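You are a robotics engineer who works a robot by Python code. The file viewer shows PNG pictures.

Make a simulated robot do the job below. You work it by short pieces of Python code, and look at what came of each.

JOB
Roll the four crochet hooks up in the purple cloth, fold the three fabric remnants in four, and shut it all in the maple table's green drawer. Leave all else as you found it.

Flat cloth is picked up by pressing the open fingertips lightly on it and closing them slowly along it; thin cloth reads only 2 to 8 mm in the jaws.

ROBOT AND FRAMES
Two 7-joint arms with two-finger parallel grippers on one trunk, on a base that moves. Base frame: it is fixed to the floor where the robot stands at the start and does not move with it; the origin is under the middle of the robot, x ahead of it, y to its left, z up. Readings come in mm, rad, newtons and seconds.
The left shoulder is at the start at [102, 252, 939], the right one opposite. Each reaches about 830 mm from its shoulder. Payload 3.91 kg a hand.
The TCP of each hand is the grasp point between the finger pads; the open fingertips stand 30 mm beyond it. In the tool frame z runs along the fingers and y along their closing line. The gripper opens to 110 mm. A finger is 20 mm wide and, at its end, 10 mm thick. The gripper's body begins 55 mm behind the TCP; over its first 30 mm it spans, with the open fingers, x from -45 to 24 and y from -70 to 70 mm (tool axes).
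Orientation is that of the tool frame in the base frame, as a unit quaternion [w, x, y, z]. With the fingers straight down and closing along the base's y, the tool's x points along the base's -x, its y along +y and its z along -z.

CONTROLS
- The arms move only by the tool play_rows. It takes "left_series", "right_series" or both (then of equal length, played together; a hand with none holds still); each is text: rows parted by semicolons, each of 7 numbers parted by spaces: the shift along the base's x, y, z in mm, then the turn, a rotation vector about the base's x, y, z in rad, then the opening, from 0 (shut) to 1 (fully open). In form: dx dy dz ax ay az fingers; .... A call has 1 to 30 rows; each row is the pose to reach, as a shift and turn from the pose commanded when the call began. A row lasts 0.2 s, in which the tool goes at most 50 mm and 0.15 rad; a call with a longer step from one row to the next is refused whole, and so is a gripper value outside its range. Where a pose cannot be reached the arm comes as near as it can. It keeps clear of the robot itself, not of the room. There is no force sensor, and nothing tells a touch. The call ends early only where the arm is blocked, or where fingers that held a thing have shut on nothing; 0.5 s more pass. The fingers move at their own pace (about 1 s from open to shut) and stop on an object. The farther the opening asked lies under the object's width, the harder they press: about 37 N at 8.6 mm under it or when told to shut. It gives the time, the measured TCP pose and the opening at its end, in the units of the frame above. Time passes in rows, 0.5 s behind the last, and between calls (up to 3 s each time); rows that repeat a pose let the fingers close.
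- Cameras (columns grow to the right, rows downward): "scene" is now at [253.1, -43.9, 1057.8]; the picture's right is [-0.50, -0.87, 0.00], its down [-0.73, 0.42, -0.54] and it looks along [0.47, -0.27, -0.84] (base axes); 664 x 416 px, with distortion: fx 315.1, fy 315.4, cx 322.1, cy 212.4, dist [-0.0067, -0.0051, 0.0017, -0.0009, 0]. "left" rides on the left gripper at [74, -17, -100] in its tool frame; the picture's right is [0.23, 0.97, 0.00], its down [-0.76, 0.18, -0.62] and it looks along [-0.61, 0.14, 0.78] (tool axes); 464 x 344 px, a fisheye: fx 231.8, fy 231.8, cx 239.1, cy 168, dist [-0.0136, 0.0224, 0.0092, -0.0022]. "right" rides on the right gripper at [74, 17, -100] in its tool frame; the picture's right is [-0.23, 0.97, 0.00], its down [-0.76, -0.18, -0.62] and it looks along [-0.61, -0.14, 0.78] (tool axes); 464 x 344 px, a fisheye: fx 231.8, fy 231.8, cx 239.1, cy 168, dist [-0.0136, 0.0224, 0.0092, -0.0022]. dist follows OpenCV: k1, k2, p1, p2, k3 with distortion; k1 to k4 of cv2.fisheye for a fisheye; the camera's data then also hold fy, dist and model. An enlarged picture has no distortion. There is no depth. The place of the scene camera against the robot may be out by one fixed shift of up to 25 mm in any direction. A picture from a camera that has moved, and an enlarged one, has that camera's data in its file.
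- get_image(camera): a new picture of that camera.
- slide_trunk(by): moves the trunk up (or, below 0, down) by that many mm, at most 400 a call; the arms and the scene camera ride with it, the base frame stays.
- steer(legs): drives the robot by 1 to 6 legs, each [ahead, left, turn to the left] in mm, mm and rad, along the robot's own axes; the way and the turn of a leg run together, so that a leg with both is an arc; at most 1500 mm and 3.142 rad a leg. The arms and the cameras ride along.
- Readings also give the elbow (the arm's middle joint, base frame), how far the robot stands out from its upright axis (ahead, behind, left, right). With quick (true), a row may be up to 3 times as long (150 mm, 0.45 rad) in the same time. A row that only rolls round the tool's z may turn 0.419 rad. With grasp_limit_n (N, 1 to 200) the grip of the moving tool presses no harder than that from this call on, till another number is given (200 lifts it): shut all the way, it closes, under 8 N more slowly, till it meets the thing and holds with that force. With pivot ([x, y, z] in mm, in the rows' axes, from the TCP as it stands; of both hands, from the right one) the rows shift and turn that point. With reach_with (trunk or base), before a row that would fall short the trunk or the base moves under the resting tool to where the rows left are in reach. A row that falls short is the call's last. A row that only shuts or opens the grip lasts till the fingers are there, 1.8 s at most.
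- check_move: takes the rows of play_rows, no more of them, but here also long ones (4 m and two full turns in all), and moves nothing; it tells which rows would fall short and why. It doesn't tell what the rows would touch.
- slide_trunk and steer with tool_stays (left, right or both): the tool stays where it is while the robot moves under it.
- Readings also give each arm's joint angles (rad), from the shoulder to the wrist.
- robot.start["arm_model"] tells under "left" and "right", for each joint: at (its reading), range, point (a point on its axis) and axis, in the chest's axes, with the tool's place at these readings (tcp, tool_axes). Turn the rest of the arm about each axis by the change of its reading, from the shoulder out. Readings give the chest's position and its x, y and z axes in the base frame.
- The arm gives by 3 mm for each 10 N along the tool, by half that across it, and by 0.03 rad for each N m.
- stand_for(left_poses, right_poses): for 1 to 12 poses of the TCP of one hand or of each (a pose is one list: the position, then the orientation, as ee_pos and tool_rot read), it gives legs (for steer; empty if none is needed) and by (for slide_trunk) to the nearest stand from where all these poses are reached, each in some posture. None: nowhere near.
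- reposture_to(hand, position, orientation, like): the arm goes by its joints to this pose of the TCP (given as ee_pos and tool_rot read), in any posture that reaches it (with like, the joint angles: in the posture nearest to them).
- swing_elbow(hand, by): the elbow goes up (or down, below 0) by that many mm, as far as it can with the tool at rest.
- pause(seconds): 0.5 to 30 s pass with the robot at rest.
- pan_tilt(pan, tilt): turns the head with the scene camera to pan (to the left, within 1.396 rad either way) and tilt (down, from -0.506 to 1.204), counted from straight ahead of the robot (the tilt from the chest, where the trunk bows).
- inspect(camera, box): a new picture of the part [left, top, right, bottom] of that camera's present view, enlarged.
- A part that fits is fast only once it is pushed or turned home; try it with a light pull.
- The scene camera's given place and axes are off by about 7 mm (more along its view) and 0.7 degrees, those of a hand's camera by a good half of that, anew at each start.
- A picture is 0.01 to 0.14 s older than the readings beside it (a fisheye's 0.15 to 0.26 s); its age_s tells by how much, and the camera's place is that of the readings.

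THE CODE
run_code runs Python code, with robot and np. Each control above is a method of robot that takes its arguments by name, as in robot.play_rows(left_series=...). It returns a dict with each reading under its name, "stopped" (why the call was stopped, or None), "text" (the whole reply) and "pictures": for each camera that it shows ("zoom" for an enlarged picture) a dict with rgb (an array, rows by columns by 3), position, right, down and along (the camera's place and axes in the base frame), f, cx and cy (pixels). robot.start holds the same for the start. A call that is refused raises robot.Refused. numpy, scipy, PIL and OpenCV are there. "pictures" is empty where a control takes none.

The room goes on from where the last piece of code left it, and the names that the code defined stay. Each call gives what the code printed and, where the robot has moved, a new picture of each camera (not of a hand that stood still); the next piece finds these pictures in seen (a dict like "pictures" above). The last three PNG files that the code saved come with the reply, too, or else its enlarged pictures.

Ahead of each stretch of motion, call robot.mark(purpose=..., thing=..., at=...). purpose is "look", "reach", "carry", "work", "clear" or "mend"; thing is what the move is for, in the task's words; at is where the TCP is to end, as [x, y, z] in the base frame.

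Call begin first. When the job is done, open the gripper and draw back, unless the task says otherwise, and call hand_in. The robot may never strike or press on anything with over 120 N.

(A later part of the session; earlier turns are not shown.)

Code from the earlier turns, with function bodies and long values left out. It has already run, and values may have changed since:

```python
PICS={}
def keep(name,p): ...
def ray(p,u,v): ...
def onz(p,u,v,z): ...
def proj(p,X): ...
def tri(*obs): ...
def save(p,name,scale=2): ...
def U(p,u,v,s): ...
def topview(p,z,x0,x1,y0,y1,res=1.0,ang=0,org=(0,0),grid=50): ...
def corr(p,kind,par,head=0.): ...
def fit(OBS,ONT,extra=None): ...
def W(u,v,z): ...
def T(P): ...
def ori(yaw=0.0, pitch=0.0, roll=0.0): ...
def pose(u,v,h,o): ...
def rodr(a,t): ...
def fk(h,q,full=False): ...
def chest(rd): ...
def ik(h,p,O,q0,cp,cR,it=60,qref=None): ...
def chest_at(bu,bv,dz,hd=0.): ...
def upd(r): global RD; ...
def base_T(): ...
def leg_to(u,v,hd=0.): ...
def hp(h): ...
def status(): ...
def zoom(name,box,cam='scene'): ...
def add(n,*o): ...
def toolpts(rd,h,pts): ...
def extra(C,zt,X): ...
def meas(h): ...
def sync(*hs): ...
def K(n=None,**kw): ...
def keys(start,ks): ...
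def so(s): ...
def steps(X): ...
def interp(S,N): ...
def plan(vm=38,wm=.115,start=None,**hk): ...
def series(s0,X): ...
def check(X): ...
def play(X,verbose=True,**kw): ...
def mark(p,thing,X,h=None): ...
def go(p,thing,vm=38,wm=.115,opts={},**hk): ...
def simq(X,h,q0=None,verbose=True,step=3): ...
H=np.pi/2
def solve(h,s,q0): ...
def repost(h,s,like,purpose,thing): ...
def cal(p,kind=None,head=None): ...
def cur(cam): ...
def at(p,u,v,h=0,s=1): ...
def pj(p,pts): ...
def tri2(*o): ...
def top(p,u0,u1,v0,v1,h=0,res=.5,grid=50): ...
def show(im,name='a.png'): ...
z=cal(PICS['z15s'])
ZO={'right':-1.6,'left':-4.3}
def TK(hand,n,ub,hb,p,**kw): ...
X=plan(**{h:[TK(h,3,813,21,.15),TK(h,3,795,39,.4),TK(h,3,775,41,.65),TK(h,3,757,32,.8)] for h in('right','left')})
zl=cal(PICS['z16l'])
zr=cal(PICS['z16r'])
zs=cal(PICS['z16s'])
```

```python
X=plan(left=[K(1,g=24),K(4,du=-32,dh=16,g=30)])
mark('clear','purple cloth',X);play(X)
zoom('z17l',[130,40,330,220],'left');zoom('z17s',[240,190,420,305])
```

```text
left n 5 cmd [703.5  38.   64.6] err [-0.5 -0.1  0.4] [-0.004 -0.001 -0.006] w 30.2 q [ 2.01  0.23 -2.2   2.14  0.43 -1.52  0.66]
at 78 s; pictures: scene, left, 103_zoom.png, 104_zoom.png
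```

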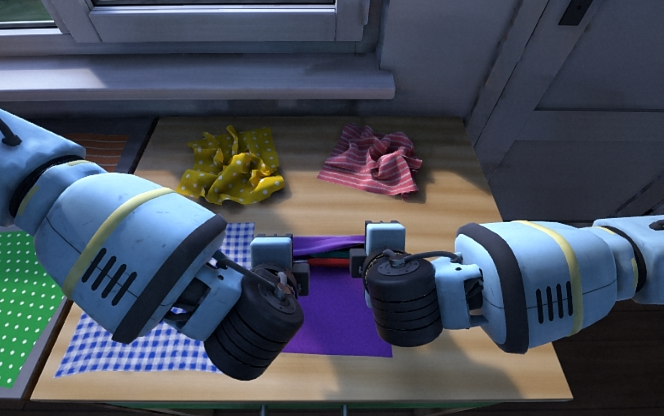

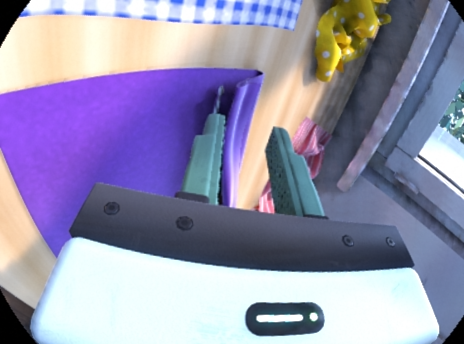

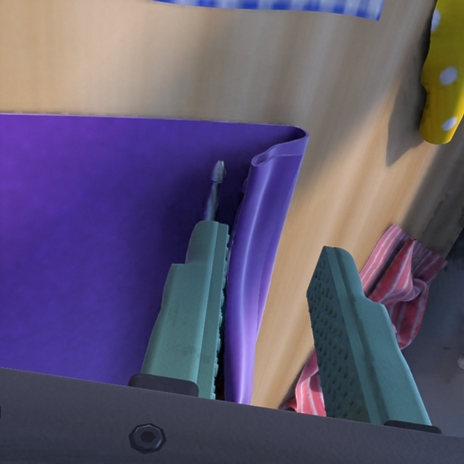

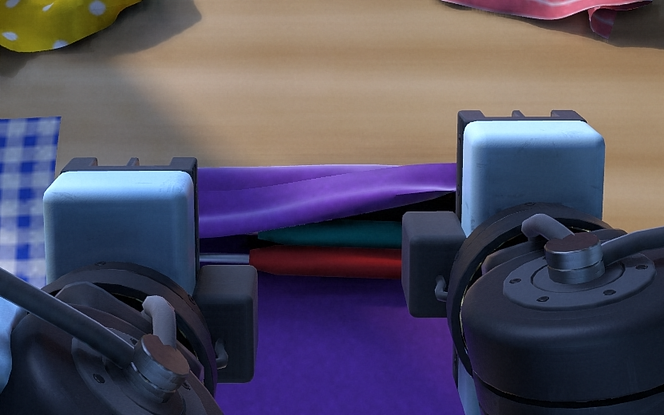

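```python
zoom('z18',[205,55,285,135],'left')
zl=cal(PICS['z17l']);print(at(zl,305,128,3),at(zl,253,160,8),at(zl,303,153,15),at(zl,220,163,4))
```

```text
[784.1  64.4   3. ] [749.9  55.5   8. ] [770.6  59.4  15. ] [736.8  53.9   4. ]
at 78 s; pictures: 106_zoom.png
```

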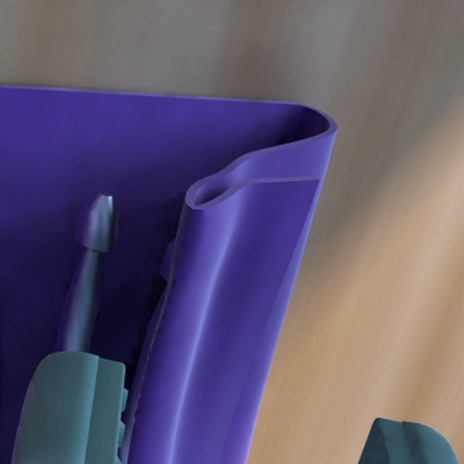

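```python
X=plan(right=[K(1,g=5),K(2,du=-10,dh=2),K(5,du=-32),K(2,du=-12,dh=14,g=30)])
mark('clear','purple cloth',X);play(X)
zoom('z19r',[150,30,350,220],'right');zoom('z19s',[240,190,420,305])
```

```text
right n 10 cmd [ 681.5 -108.    67.3] err [-0.7 -0.4  0.4] [0.003 0.001 0.001] w 29.6 q [ 1.6   0.51 -1.84  2.27  0.16 -1.7   0.26]
at 80 s; pictures: scene, right, 108_zoom.png, 109_zoom.png
```

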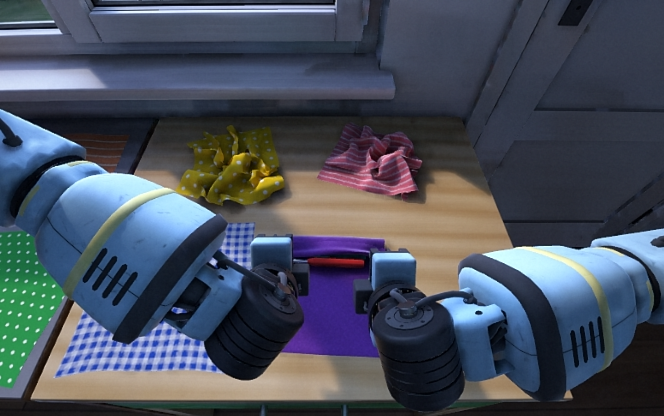

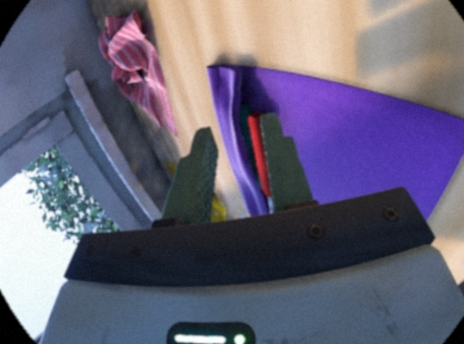

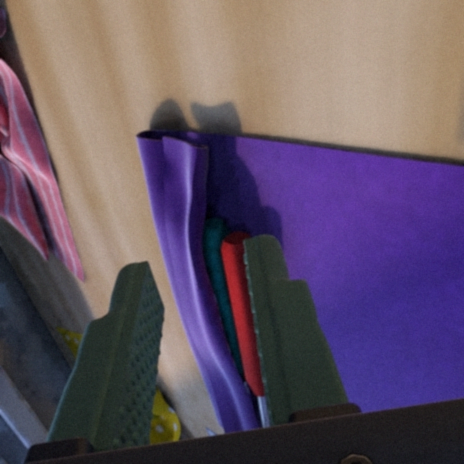

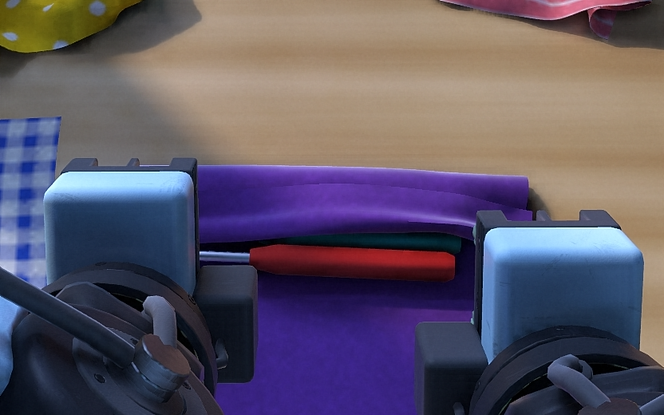

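```python
s=cur('scene');show(top(s,520,880,-220,160,0,.5))
print(at(s,258,350),at(s,391,356))
X=plan(right=[K(4,u=620,h=75,pitch=.35),K(4,u=595,v=-100,h=42,pitch=0,g=26)],left=[K(4,u=630,v=45,h=75,pitch=.35),K(4,u=601,v=48,h=40,pitch=0,g=26)])
check(X);simq(X,'right');simq(X,'left')
```

```text
[589.   70.5  -0. ] [ 580.6 -125.6   -0. ]
8 rows: every row is in reach
0 [ 681.48 -108.     67.3     1.57    0.8     0.  ] [ 1.6   0.51 -1.84  2.26  0.16 -1.7   0.26] elb [ 605. -407.  969.] 
3 [ 630.87 -108.     74.88    1.57    0.45    0.  ] [ 1.6   0.53 -1.69  2.35  0.58 -1.72  0.22] elb [ 604. -411.  972.] 
6 [ 603.9  -105.5    65.17    1.57    0.16    0.  ] [ 1.57  0.53 -1.6   2.29  0.9  -1.67  0.16] elb [ 601. -413.  968.] 
8 [ 595.   -100.     42.      1.57    0.      0.  ] [ 1.53  0.52 -1.58  2.18  1.03 -1.61  0.09] elb [ 597. -409.  957.] 
0 [703.48  38.    64.6   -1.57   0.8   -0.  ] [ 2.01  0.23 -2.2   2.14  0.43 -1.53  0.66] elb [ 662.  287. 1075.] 
3 [642.84  43.74  74.84  -1.57   0.45  -0.  ] [ 2.04  0.31 -2.08  2.26  0.79 -1.42  0.56] elb [ 659.  310. 1089.] 
6 [611.15  46.9   64.71  -1.57   0.16  -0.  ] [ 2.02  0.36 -2.02  2.22  1.08 -1.29  0.41] elb [ 654.  325. 1085.] 
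8 [601.    48.    40.    -1.57   0.    -0.  ] [ 1.97  0.37 -2.03  2.13  1.21 -1.22  0.27] elb [ 651.  329. 1069.]
at 80 s; pictures: scene, a.png
```

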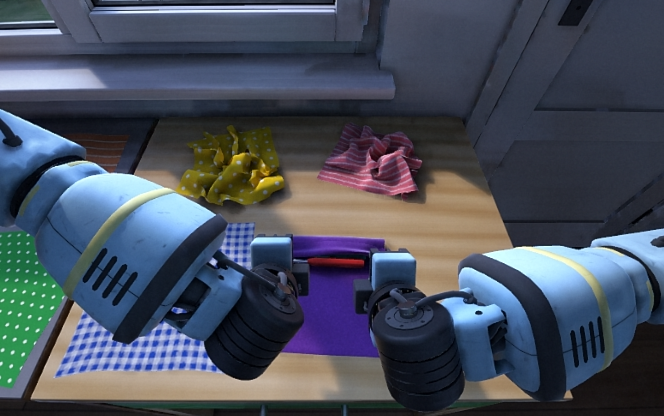

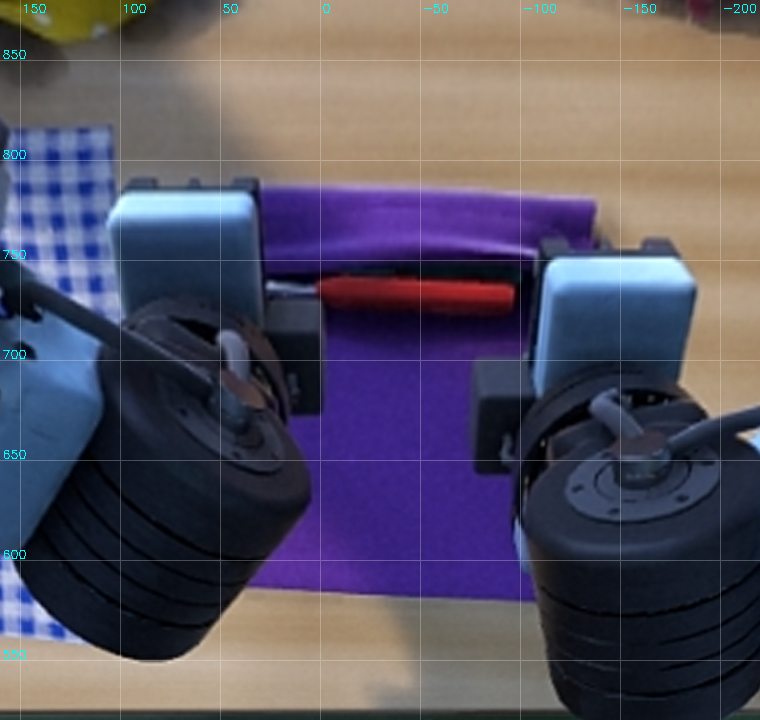

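```python
X=plan(right=[K(4,u=622,h=70,pitch=.33),K(4,u=598.5,v=-102,h=38,pitch=0,g=26,yaw=H-.04),K(2,h=26.5)],left=[K(4,u=632,v=45,h=68,pitch=.33),K(4,u=604.5,v=48,h=35,pitch=0,g=26,yaw=-H-.04),K(2,h=23.5)])
mark('reach','purple cloth',X);play(X)
zoom('z20r',[160,60,320,180],'right');zoom('z20l',[160,60,320,180],'left');zoom('z20s',[240,190,420,305])
```

```text
right n 10 cmd [ 598.5 -102.    26.5] err [-0.7  0.3  2.3] [ 0.006  0.003 -0.002] w 23.8 q [ 1.51  0.52 -1.59  2.16  1.   -1.59  0.1 ]
left n 10 cmd [604.5  48.   23.5] err [-0.3 -0.5  2.7] [ 0.002  0.004 -0.001] w 24.4 q [ 1.95  0.36 -2.04  2.1   1.19 -1.2   0.22]
at 83 s; pictures: scene, right, left, 115_zoom.png, 116_zoom.png, 117_zoom.png
```

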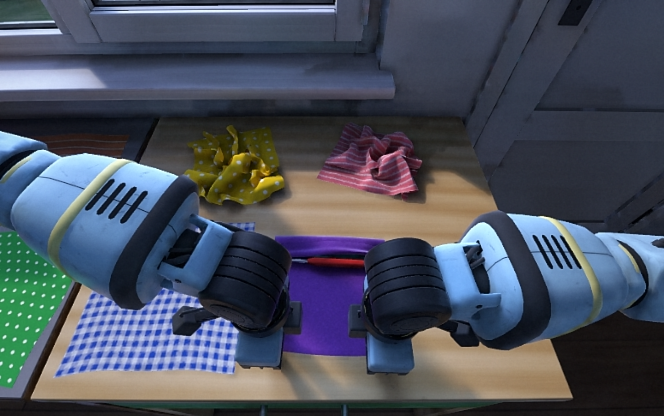

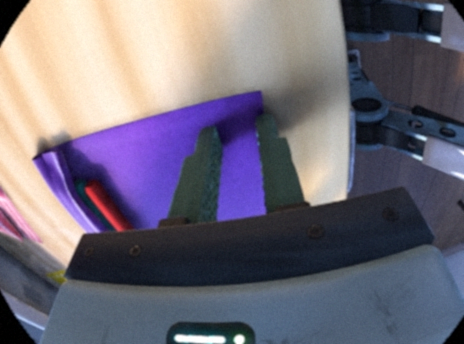

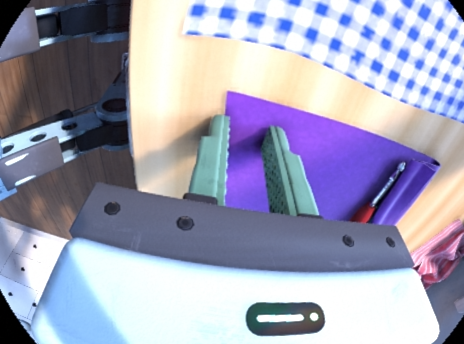

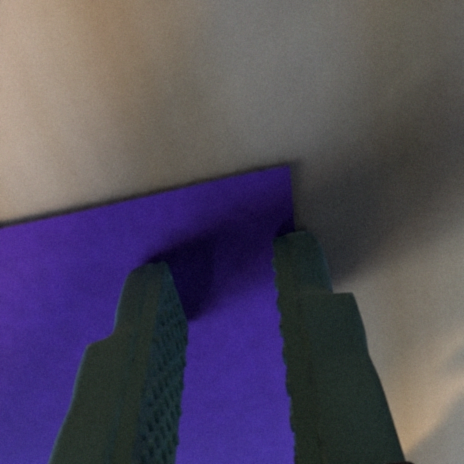

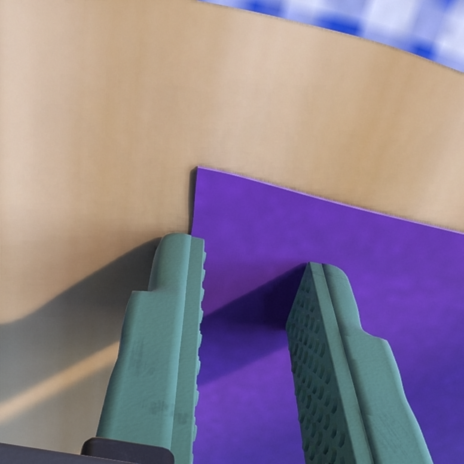

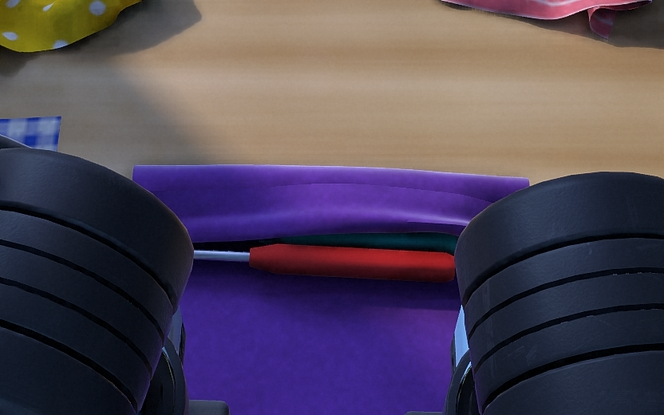

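```python
zoom('z21r',[20,130,140,240],'right');zoom('z21l',[345,135,455,235],'left');zoom('z21s',[275,220,390,285])
```

```text
at 83 s; pictures: 119_zoom.png, 120_zoom.png, 121_zoom.png
```

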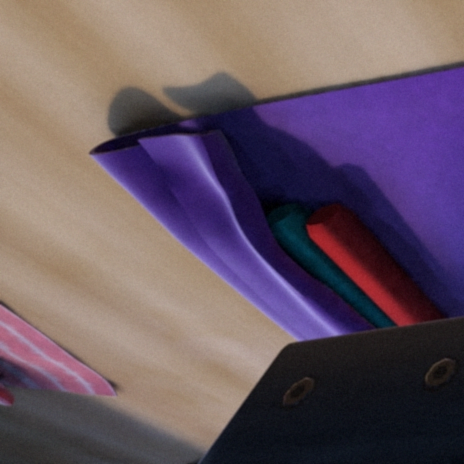

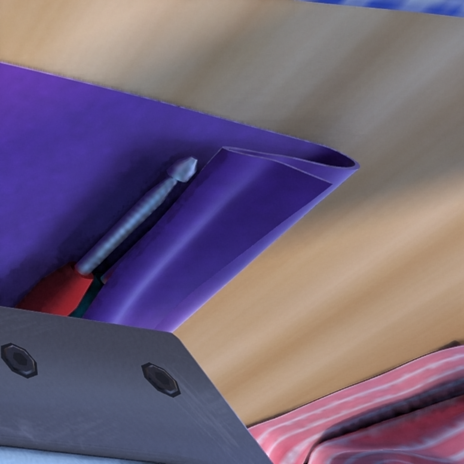

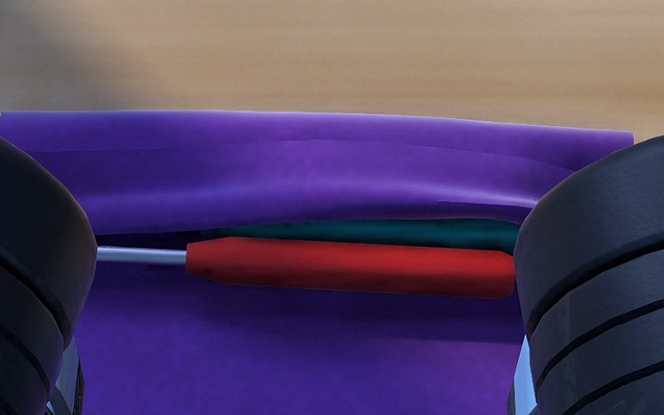

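```python
X=plan(right=[K(2,h=50),K(5,u=740,v=-88,h=72,g=0),K(2,u=758,v=-85,h=64)],left=[K(2,h=47),K(5,u=745,v=35,h=68,g=0),K(2,u=763,v=33,h=58)])
check(X);mark('mend','purple cloth',X);play(X)
zoom('z22r',[170,60,310,180],'right');zoom('z22l',[170,60,310,180],'left');zoom('z22s',[265,210,400,290])
```

```text
9 rows: every row is in reach
right n 9 cmd [758. -85.  64.] err [-0.7 -0.5  0.5] [ 0.006  0.005 -0.003] w 0.0 q [ 1.68  0.39 -1.46  1.65  1.2  -1.56 -0.29]
left n 9 cmd [763.  33.  58.] err [-0.2  0.4 -0.2] [ 0.002  0.003 -0.002] w 0.8 q [ 2.01  0.29 -1.92  1.58  1.5  -1.2  -0.3 ]
at 85 s; pictures: scene, right, left, 124_zoom.png, 125_zoom.png, 126_zoom.png
```

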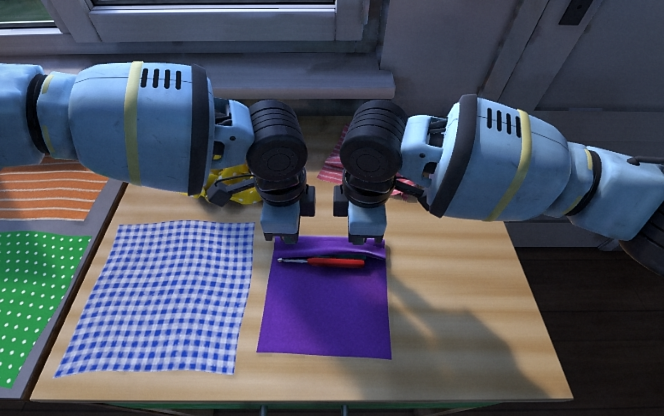

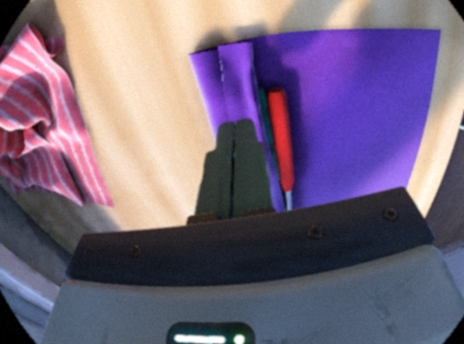

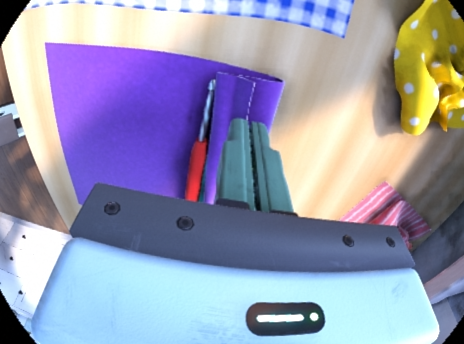

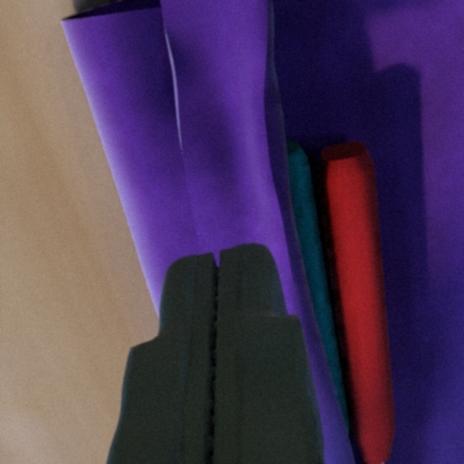

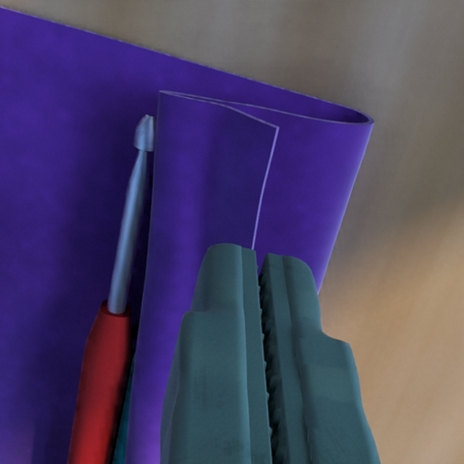

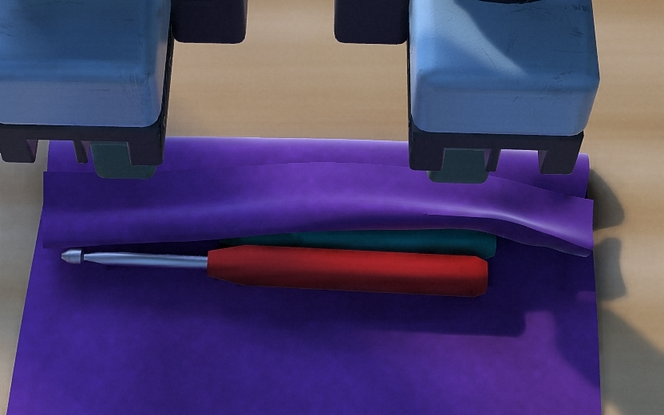

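```python
zl=cal(PICS['z22l']);zr=cal(PICS['z22r']);zs=cal(PICS['z22s']);pr=cal(seen['right'],'r')
z21l=cal(PICS['z21l']);z21r=cal(PICS['z21r'])
print('L apex',tri2((zl,160,92),(z21l,223,148)),'L free',tri2((zl,278,127),(z21l,333,184)),'fold',tri2((zl,372,121),(z21l,359,166)),'redtip',tri2((zl,149,115),(z21l,196,159)))
print('R apex',tri2((pr,252,42),(z21r,221,130)),'R free',tri2((pr,218,46),(z21r,139,139)),'teal end',tri2((zr,285,148),(z21r,286,215)),'red end',tri2((zr,345,152),(z21r,328,216)))
# apex line: pairs of tangent rays
def planeh(p,pts,v,hs):
    out=[]
    for h in hs:
        P=np.array([at(p,a,b,h) for a,b in pts]);o=np.argsort(P[:,1]);out.append(np.interp(v,P[o,1],P[o,0]))
    return np.array(out).round(1)
hs=[10,15,20,25,30]
sc=[(42,247),(120,241),(200,238),(280,233),(360,228),(430,227),(490,232),(540,243),(590,255)]
print('scene R',planeh(zs,sc,-85,hs));print('hand R',planeh(zr,[(272,20),(284,130),(302,250),(325,350),(352,450)],-85,hs));print('handR0',planeh(z21r,[(221,130),(247,180),(272,232),(320,285),(372,325)],-85,hs))
print('scene L',planeh(zs,sc,33,hs));print('hand L',planeh(zl,[(160,92),(152,180),(145,270),(135,360),(127,460)],33,hs));print('handL0',planeh(z21l,[(223,148),(185,197),(140,248),(103,287),(85,316)],33,hs))
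```

```text
L apex (array([740.2,  62.2,   4.1]), array([1.7, 1.7])) L free (array([765.1,  62.8,  14.9]), array([1.9, 1.9])) fold (array([786.7,  63.7,   2.3]), array([2.4, 2.4])) redtip (array([738.2,  56.1,   1.7]), array([1.8, 1.8]))
R apex (array([ 734.8, -132. ,   -1. ]), array([0.7, 0.7])) R free (array([ 756.9, -136.5,    2.3]), array([0.1, 0.1])) teal end (array([739.6, -98.8,   1. ]), array([0.5, 0.5])) red end (array([726.6, -94.2,   0.6]), array([0.4, 0.4]))
scene R [742.3 739.6 736.9 734.2 731.5]
hand R [740.5 740.6 740.7 740.6 740.5]
handR0 [740.1 733.5 726.9 720.3 712.6]
scene L [737.5 734.9 732.2 729.5 726.8]
hand L [741.9 742.2 742.5 742.8 743. ]
handL0 [736.1 730.  723.8 717.5 711.2]
at 85 s; pictures: none, as the robot has not moved
```

```python
X=plan(right=[K(3,u=754,v=-80,h=45.5),K(4,u=734)],left=[K(3,u=759,h=38.3),K(4,u=739)])
mark('mend','purple cloth',X);play(X)
zoom('z23r',[170,50,310,180],'right');zoom('z23l',[170,50,310,180],'left');zoom('z23s',[265,210,400,290])
```

```text
right n 7 cmd [734.  -80.   45.5] err [-1.3 -0.5  0.7] [ 0.006  0.005 -0.003] w 0.0 q [ 1.63  0.39 -1.49  1.71  1.15 -1.54 -0.23]
left n 7 cmd [739.   33.   38.3] err [-0.5 -0.1 -0.2] [ 0.002  0.005 -0.003] w 0.8 q [ 1.98  0.29 -1.96  1.65  1.44 -1.16 -0.22]
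at 87 s; pictures: scene, right, left, 129_zoom.png, 130_zoom.png, 131_zoom.png
```

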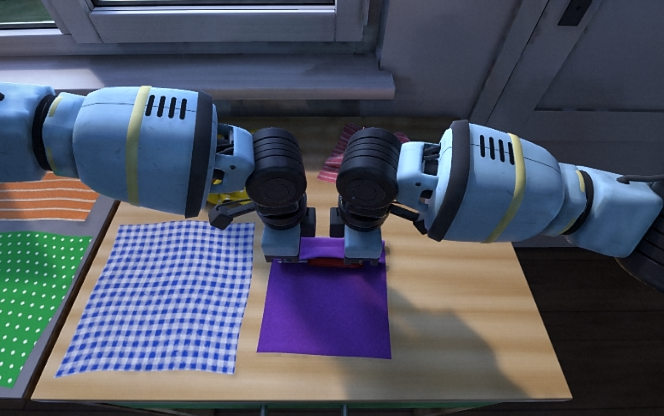

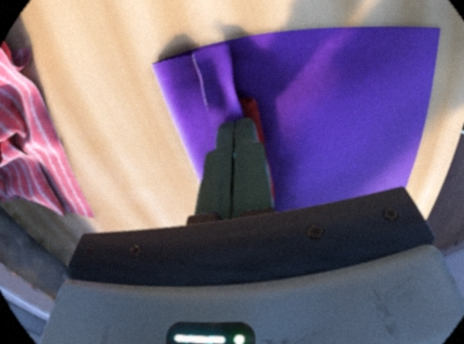

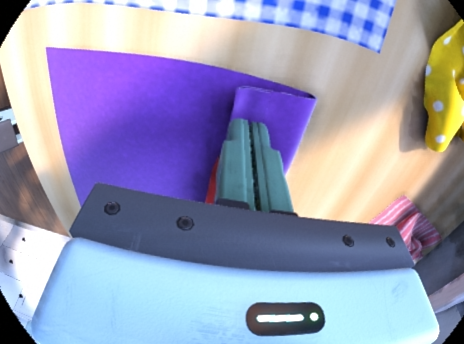

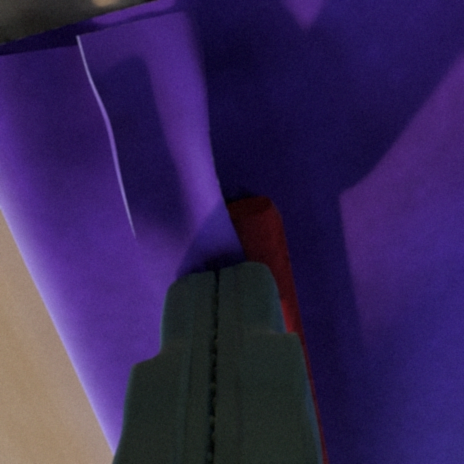

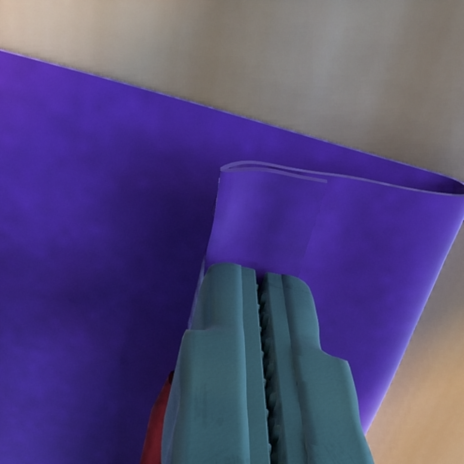

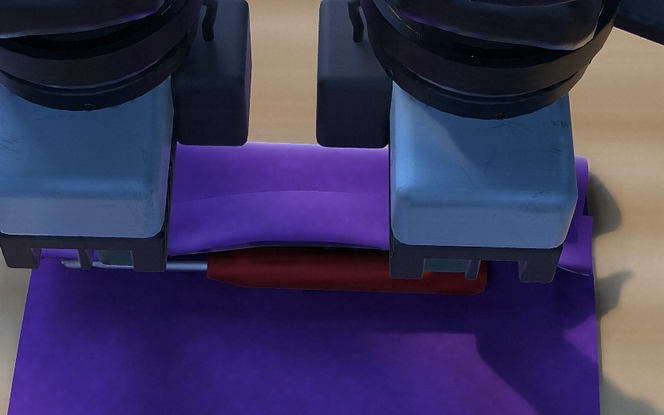

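```python
X=plan(right=[K(3,u=719,h=44.8),K(3,u=707,h=42)],left=[K(3,u=724,h=37.3),K(3,u=712,h=33.5)])
mark('mend','purple cloth',X);play(X)
zoom('z24r',[130,30,310,180],'right');zoom('z24l',[170,50,350,200],'left');zoom('z24s',[265,210,400,290])
```

```text
right n 6 cmd [707. -80.  42.] err [-0.7 -0.6  0.1] [ 0.004  0.005 -0.003] w 0.0 q [ 1.6   0.42 -1.5   1.8   1.12 -1.55 -0.16]
left n 6 cmd [712.   33.   33.5] err [-0.8 -0.1 -0. ] [ 0.002  0.005 -0.006] w 0.8 q [ 1.98  0.31 -1.97  1.74  1.39 -1.16 -0.12]
at 88 s; pictures: scene, right, left, 134_zoom.png, 135_zoom.png, 136_zoom.png
```

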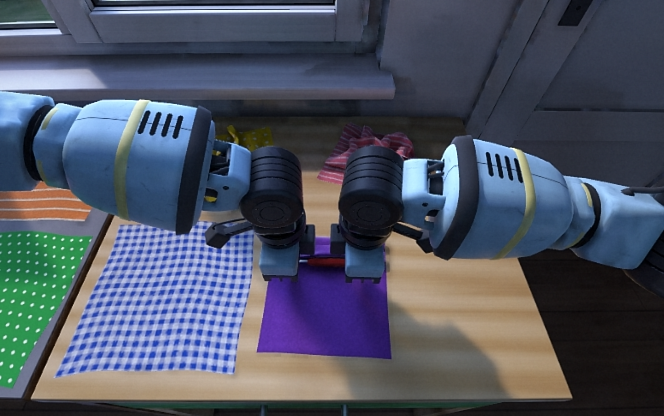

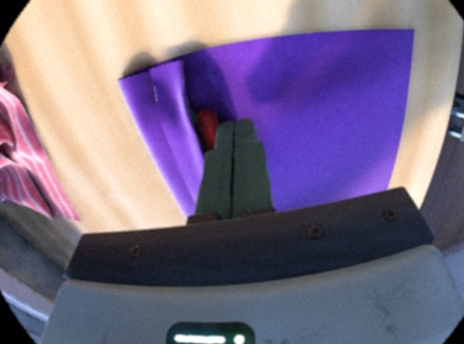

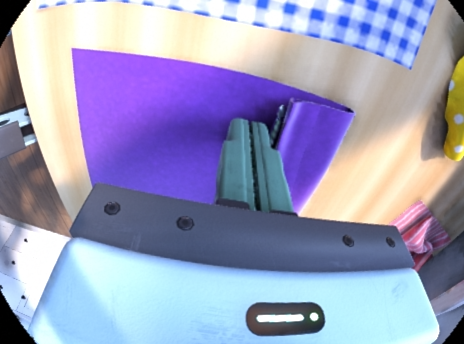

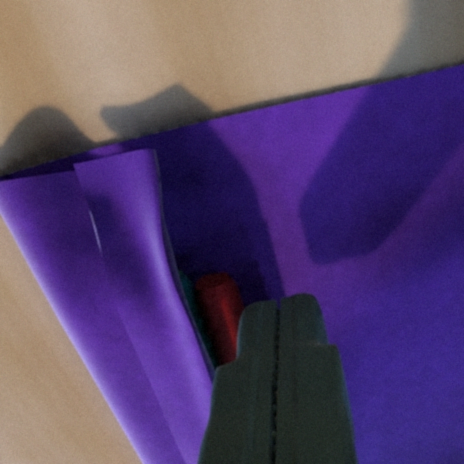

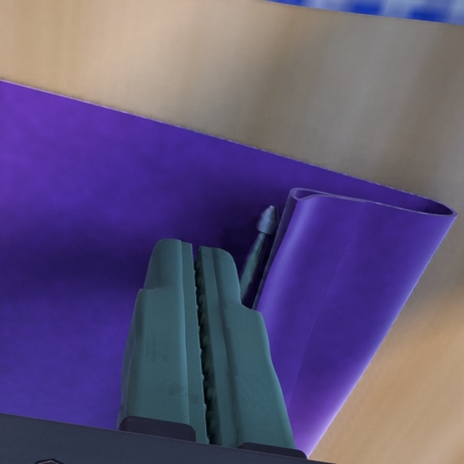

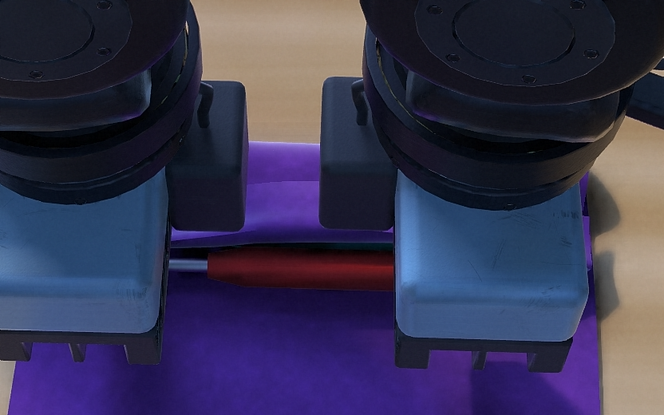

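```python
zs=cal(PICS['z24s']);print(at(zs,285,181,16),at(zs,285,246,16),at(zs,285,268,7),at(zs,285,142,8))
X=plan(right=[K(2,u=712,h=56),K(3,u=748,v=-74,h=56),K(3,u=753,h=42.8),K(3,u=738)],left=[K(2,u=717,h=50),K(3,u=752,v=35,h=50),K(3,u=757,h=35.8),K(3,u=742)])
mark('mend','purple cloth',X);play(X)
zoom('z25r',[150,30,310,170],'right');zoom('z25l',[170,50,330,190],'left');zoom('z25s',[265,210,400,290])
```

```text
[758.7 -25.9  16. ] [732.8 -25.9  16. ] [728.9 -25.9   7. ] [779.8 -26.    8. ]
right n 11 cmd [738.  -74.   42.8] err [-0.1 -0.2  1.6] [ 0.006  0.009 -0.001] w 0.0 q [ 1.64  0.37 -1.49  1.68  1.15 -1.53 -0.23]
left n 11 cmd [742.   35.   35.8] err [-0.3  0.1  0.4] [ 0.002  0.008 -0.006] w 0.6 q [ 1.98  0.3  -1.96  1.64  1.44 -1.16 -0.23]
at 91 s; pictures: scene, right, left, 139_zoom.png, 140_zoom.png, 141_zoom.png
```

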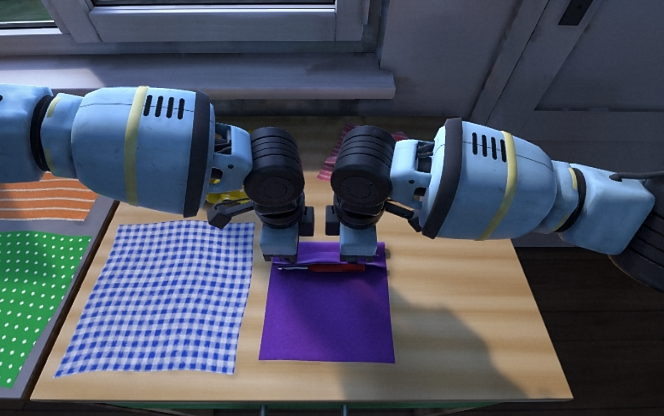

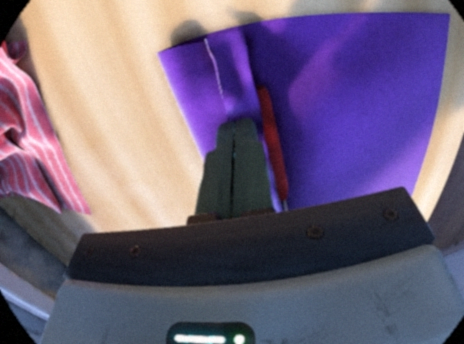

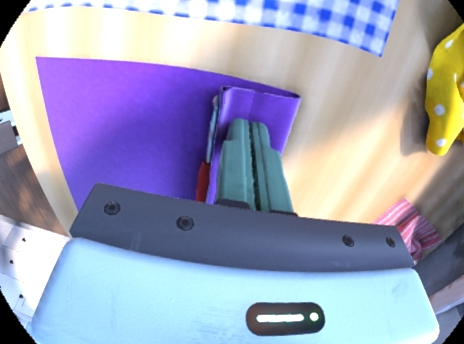

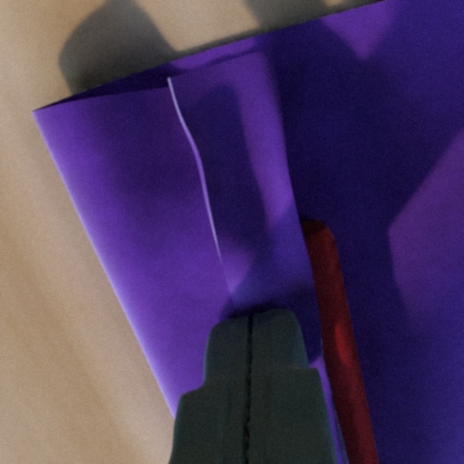

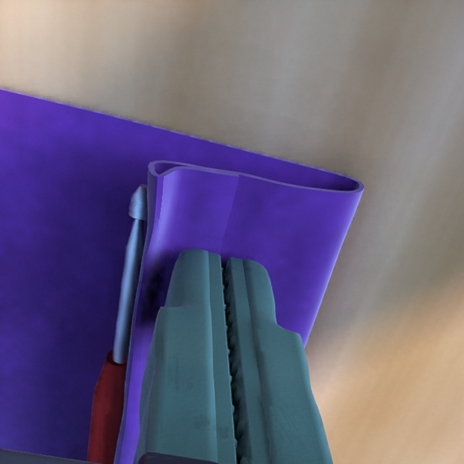

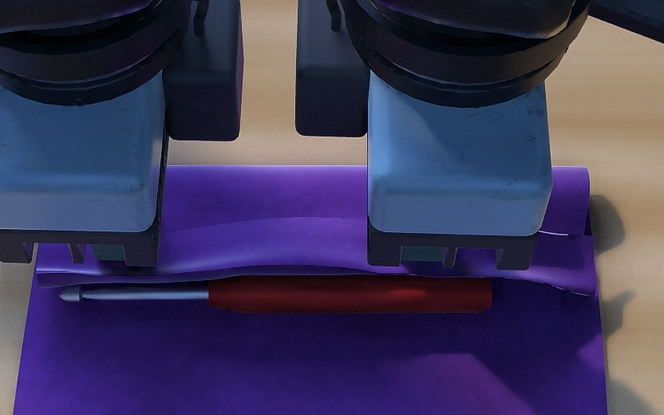

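```python
X=plan(right=[K(1,h=44.6),K(5,u=716,h=44.4),K(3,u=703,h=43.5)],left=[K(1,h=36.8),K(5,u=720,h=36.6),K(3,u=707,h=35)])
mark('mend','purple cloth',X);play(X)
zoom('z26r',[130,30,310,180],'right');zoom('z26l',[170,50,350,200],'left');zoom('z26s',[265,215,400,295])
```

```text
right n 9 cmd [703.  -74.   43.5] err [-1.1 -0.2  1.5] [ 0.006  0.006 -0.002] w 0.0 q [ 1.61  0.4  -1.5   1.81  1.12 -1.56 -0.13]
left n 9 cmd [707.  35.  35.] err [-0.7  0.   0.6] [ 0.002  0.004 -0.005] w 0.8 q [ 1.99  0.32 -1.99  1.77  1.39 -1.15 -0.1 ]
at 94 s; pictures: scene, right, left, 144_zoom.png, 145_zoom.png, 146_zoom.png
```

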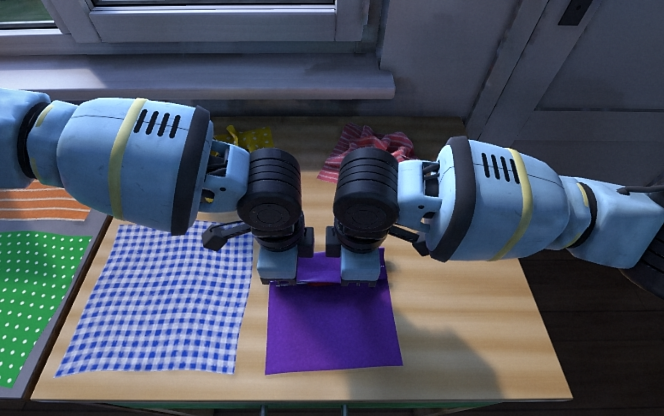

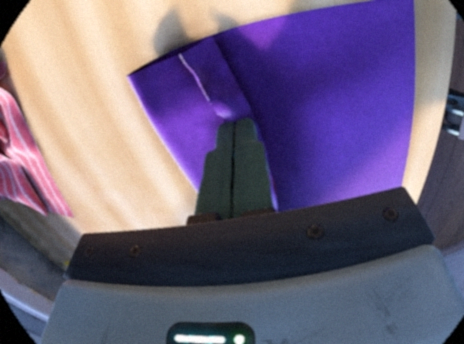

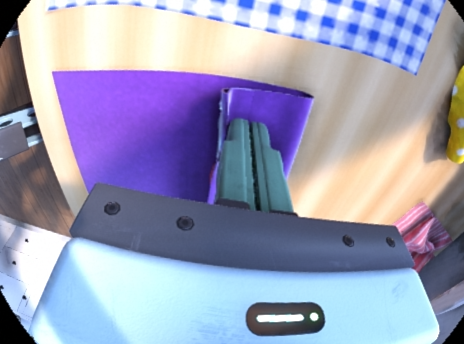

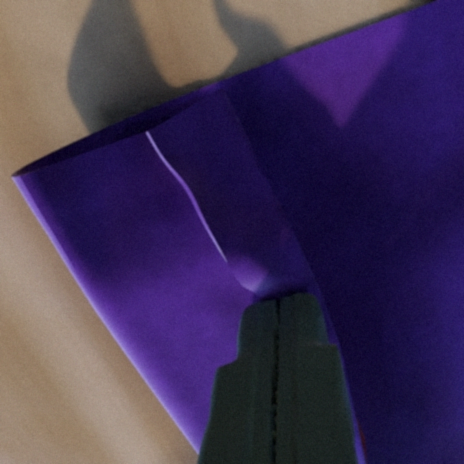

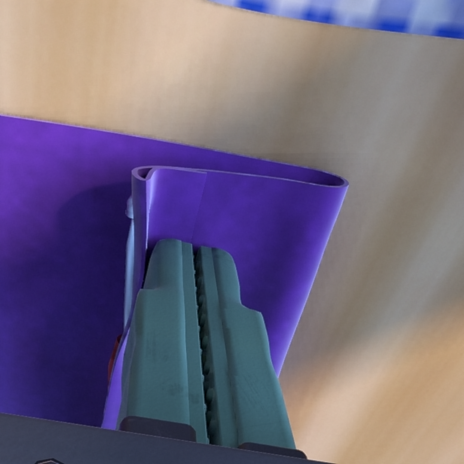

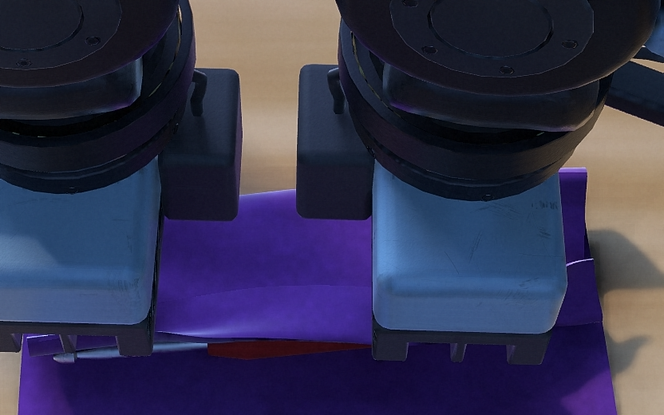

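```python
X=plan(right=[K(2,h=68),K(4,u=665,v=-150,h=95)],left=[K(2,h=62),K(4,u=660,v=85,h=92)])
mark('clear','purple cloth',X);play(X)
zoom('z27r',[40,60,300,300],'right');zoom('z27l',[180,60,440,300],'left');zoom('z27s',[250,225,420,331])
```

```text
right n 6 cmd [ 665. -150.   95.] err [-1.1 -0.3  1. ] [0.006 0.001 0.002] w 0.0 q [ 1.65  0.66 -1.45  2.13  1.21 -1.62 -0.1 ]
left n 6 cmd [660.  85.  92.] err [-0.4  0.1 -0.2] [ 0.003 -0.003 -0.001] w 0.8 q [ 2.1   0.51 -1.96  2.09  1.4  -1.23 -0.01]
at 95 s; pictures: scene, right, left, 149_zoom.png, 150_zoom.png, 151_zoom.png
```

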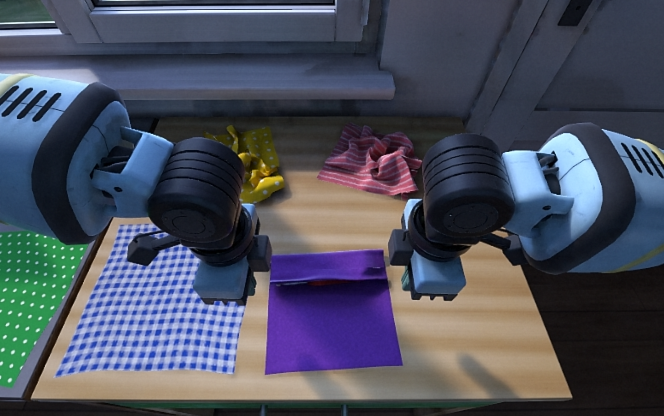

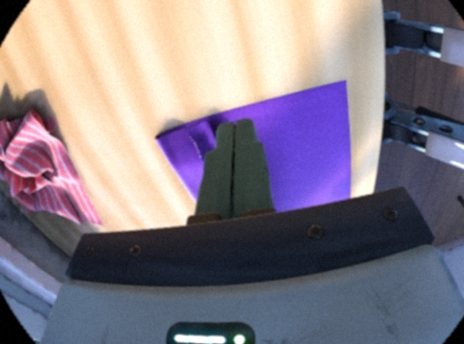

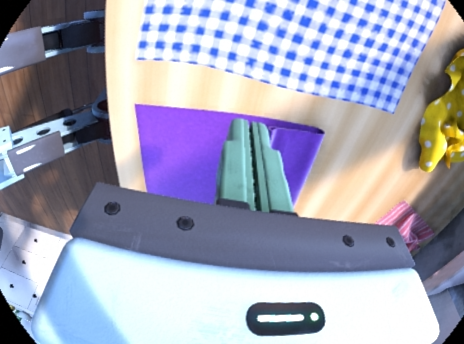

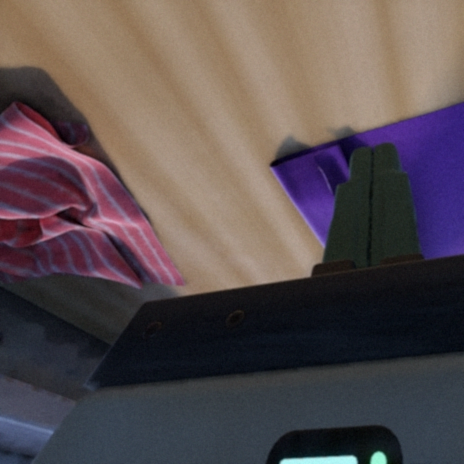

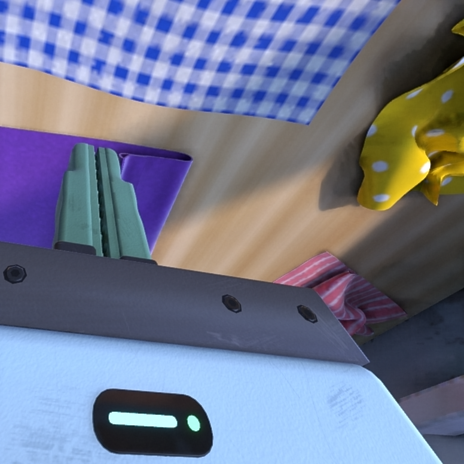

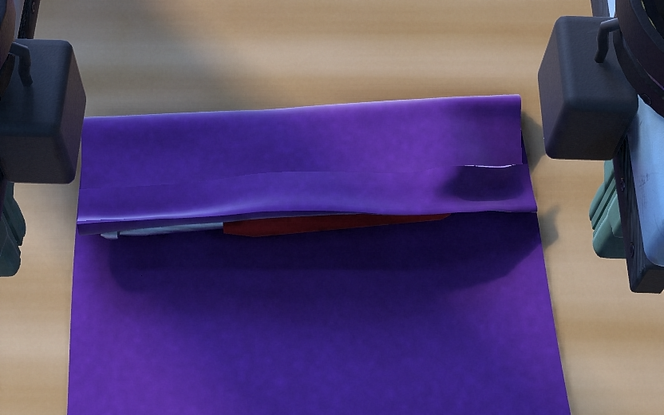

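```python
z=zoom('z28',[240,235,430,385]);z=cal(z)
im=top(z,540,780,-160,90,0,.25,grid=20);show(im)
zs=cal(PICS['z27s']);print('fold',at(zs,84,118,8),at(zs,520,95,8),'apex',at(zs,77,222,12),at(zs,300,214,15),at(zs,537,212,10),'red',at(zs,102,235,7),at(zs,224,229,7),at(zs,450,208,7),'hem edge',at(zs,300,171,16))
```

```text
fold [742.2  63.9   8. ] [ 753.8 -132.4    8. ] apex [691.1  61.5  12. ] [693.3 -32.2  15. ] [ 696.4 -132.8   10. ] red [687.4  51.3   7. ] [690.   -0.1   7. ] [699.5 -96.5   7. ] hem edge [712.5 -32.4  16. ]
at 95 s; pictures: a.png
```

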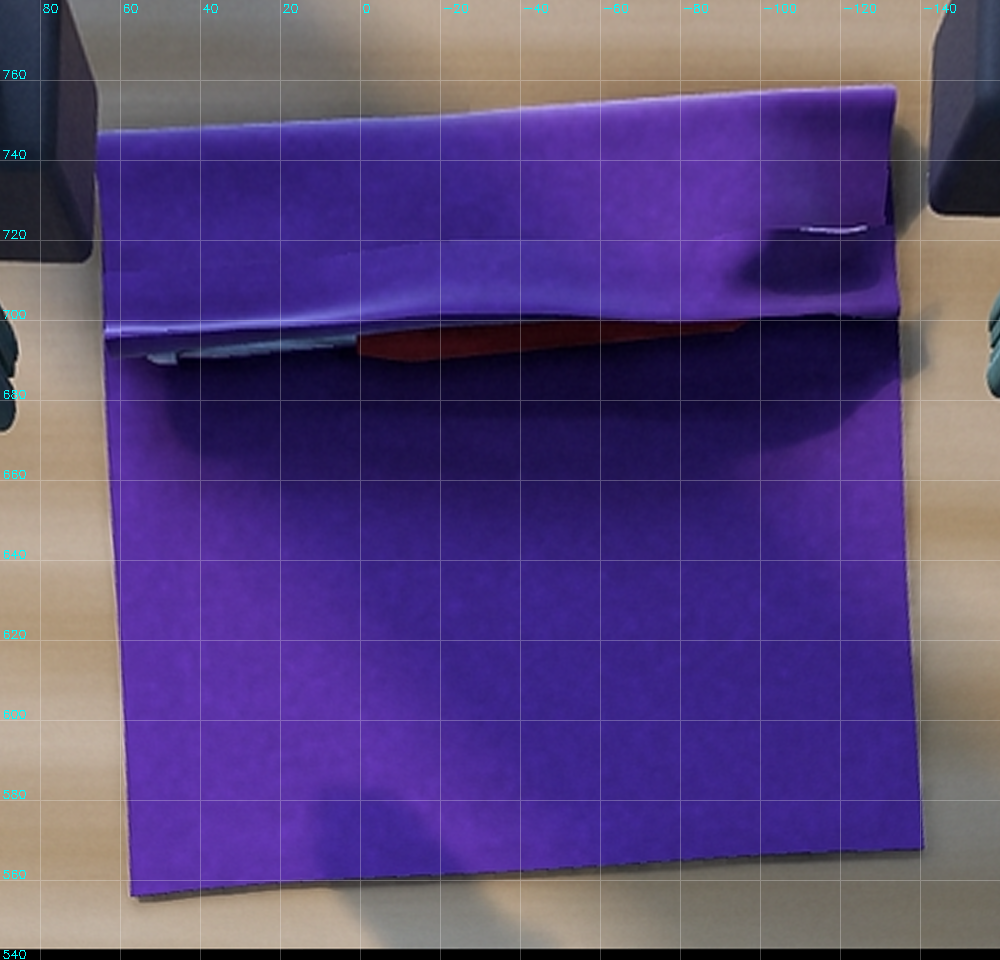

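```python
X=plan(right=[K(5,u=590,v=-126,h=58,yaw=H+.5,g=25),K(3,u=582,v=-123.5,h=33,yaw=H+.583),K(2,h=26.7)],left=[K(5,u=580,v=46,h=56,yaw=-1.97,g=25),K(3,u=571.5,v=42.4,h=31,yaw=-2.035),K(2,h=24)])
check(X);mark('reach','purple cloth',X);play(X)
zoom('z29r',[160,60,320,180],'right');zoom('z29l',[160,60,320,180],'left')
```

```text
11 rows: every row is in reach
right n 11 cmd [ 582.  -123.5   26.7] err [-1.  -0.2  2.1] [ 0.003  0.006 -0.002] w 25.0 q [ 1.55  0.6  -1.67  2.24  0.99 -1.55 -0.48]
left n 11 cmd [571.5  42.4  24. ] err [-0.6 -0.3  2.1] [0.004 0.006 0.003] w 24.8 q [ 1.96  0.3  -2.09  2.17  1.14 -1.2  -0.05]
at 98 s; pictures: scene, right, left, 156_zoom.png, 157_zoom.png
```

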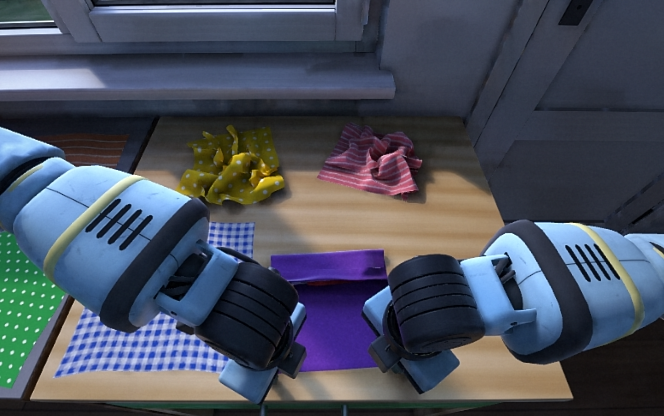

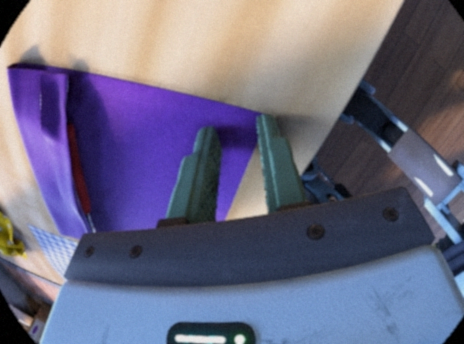

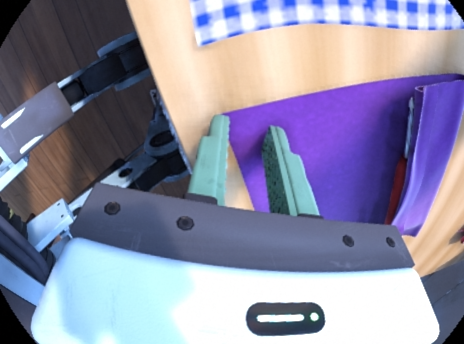

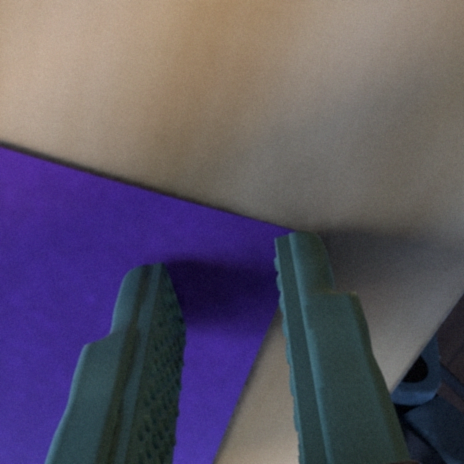

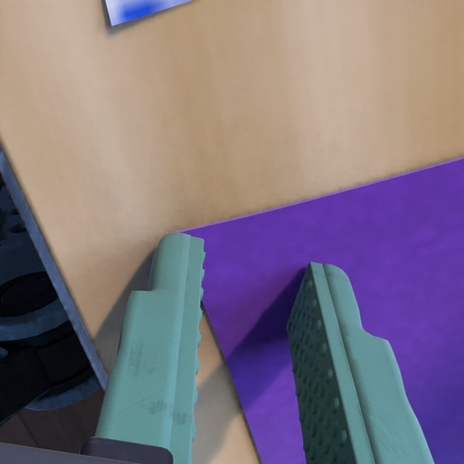

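```python
X=plan(right=[K(4,g=8,du=7*.835,dv=7*.55),K(1,g=0)],left=[K(4,g=8,du=7*.894,dv=-7*.448),K(1,g=0)])
mark('reach','purple cloth',X);play(X,grasp_limit_n=12)
zoom('z30r',[160,60,320,180],'right');zoom('z30l',[160,60,320,180],'left')
```

```text
right n 5 cmd [ 587.8 -119.6   26.7] err [-1.1  0.8  2.1] [0.006 0.002 0.001] w 2.4 q [ 1.57  0.58 -1.68  2.22  1.   -1.53 -0.49]
left n 5 cmd [577.8  39.3  24. ] err [-0.5 -1.   2.5] [-0.003  0.003 -0.003] w 3.0 q [ 1.96  0.3  -2.08  2.15  1.16 -1.18 -0.09]
at 100 s; pictures: scene, right, left, 160_zoom.png, 161_zoom.png
```

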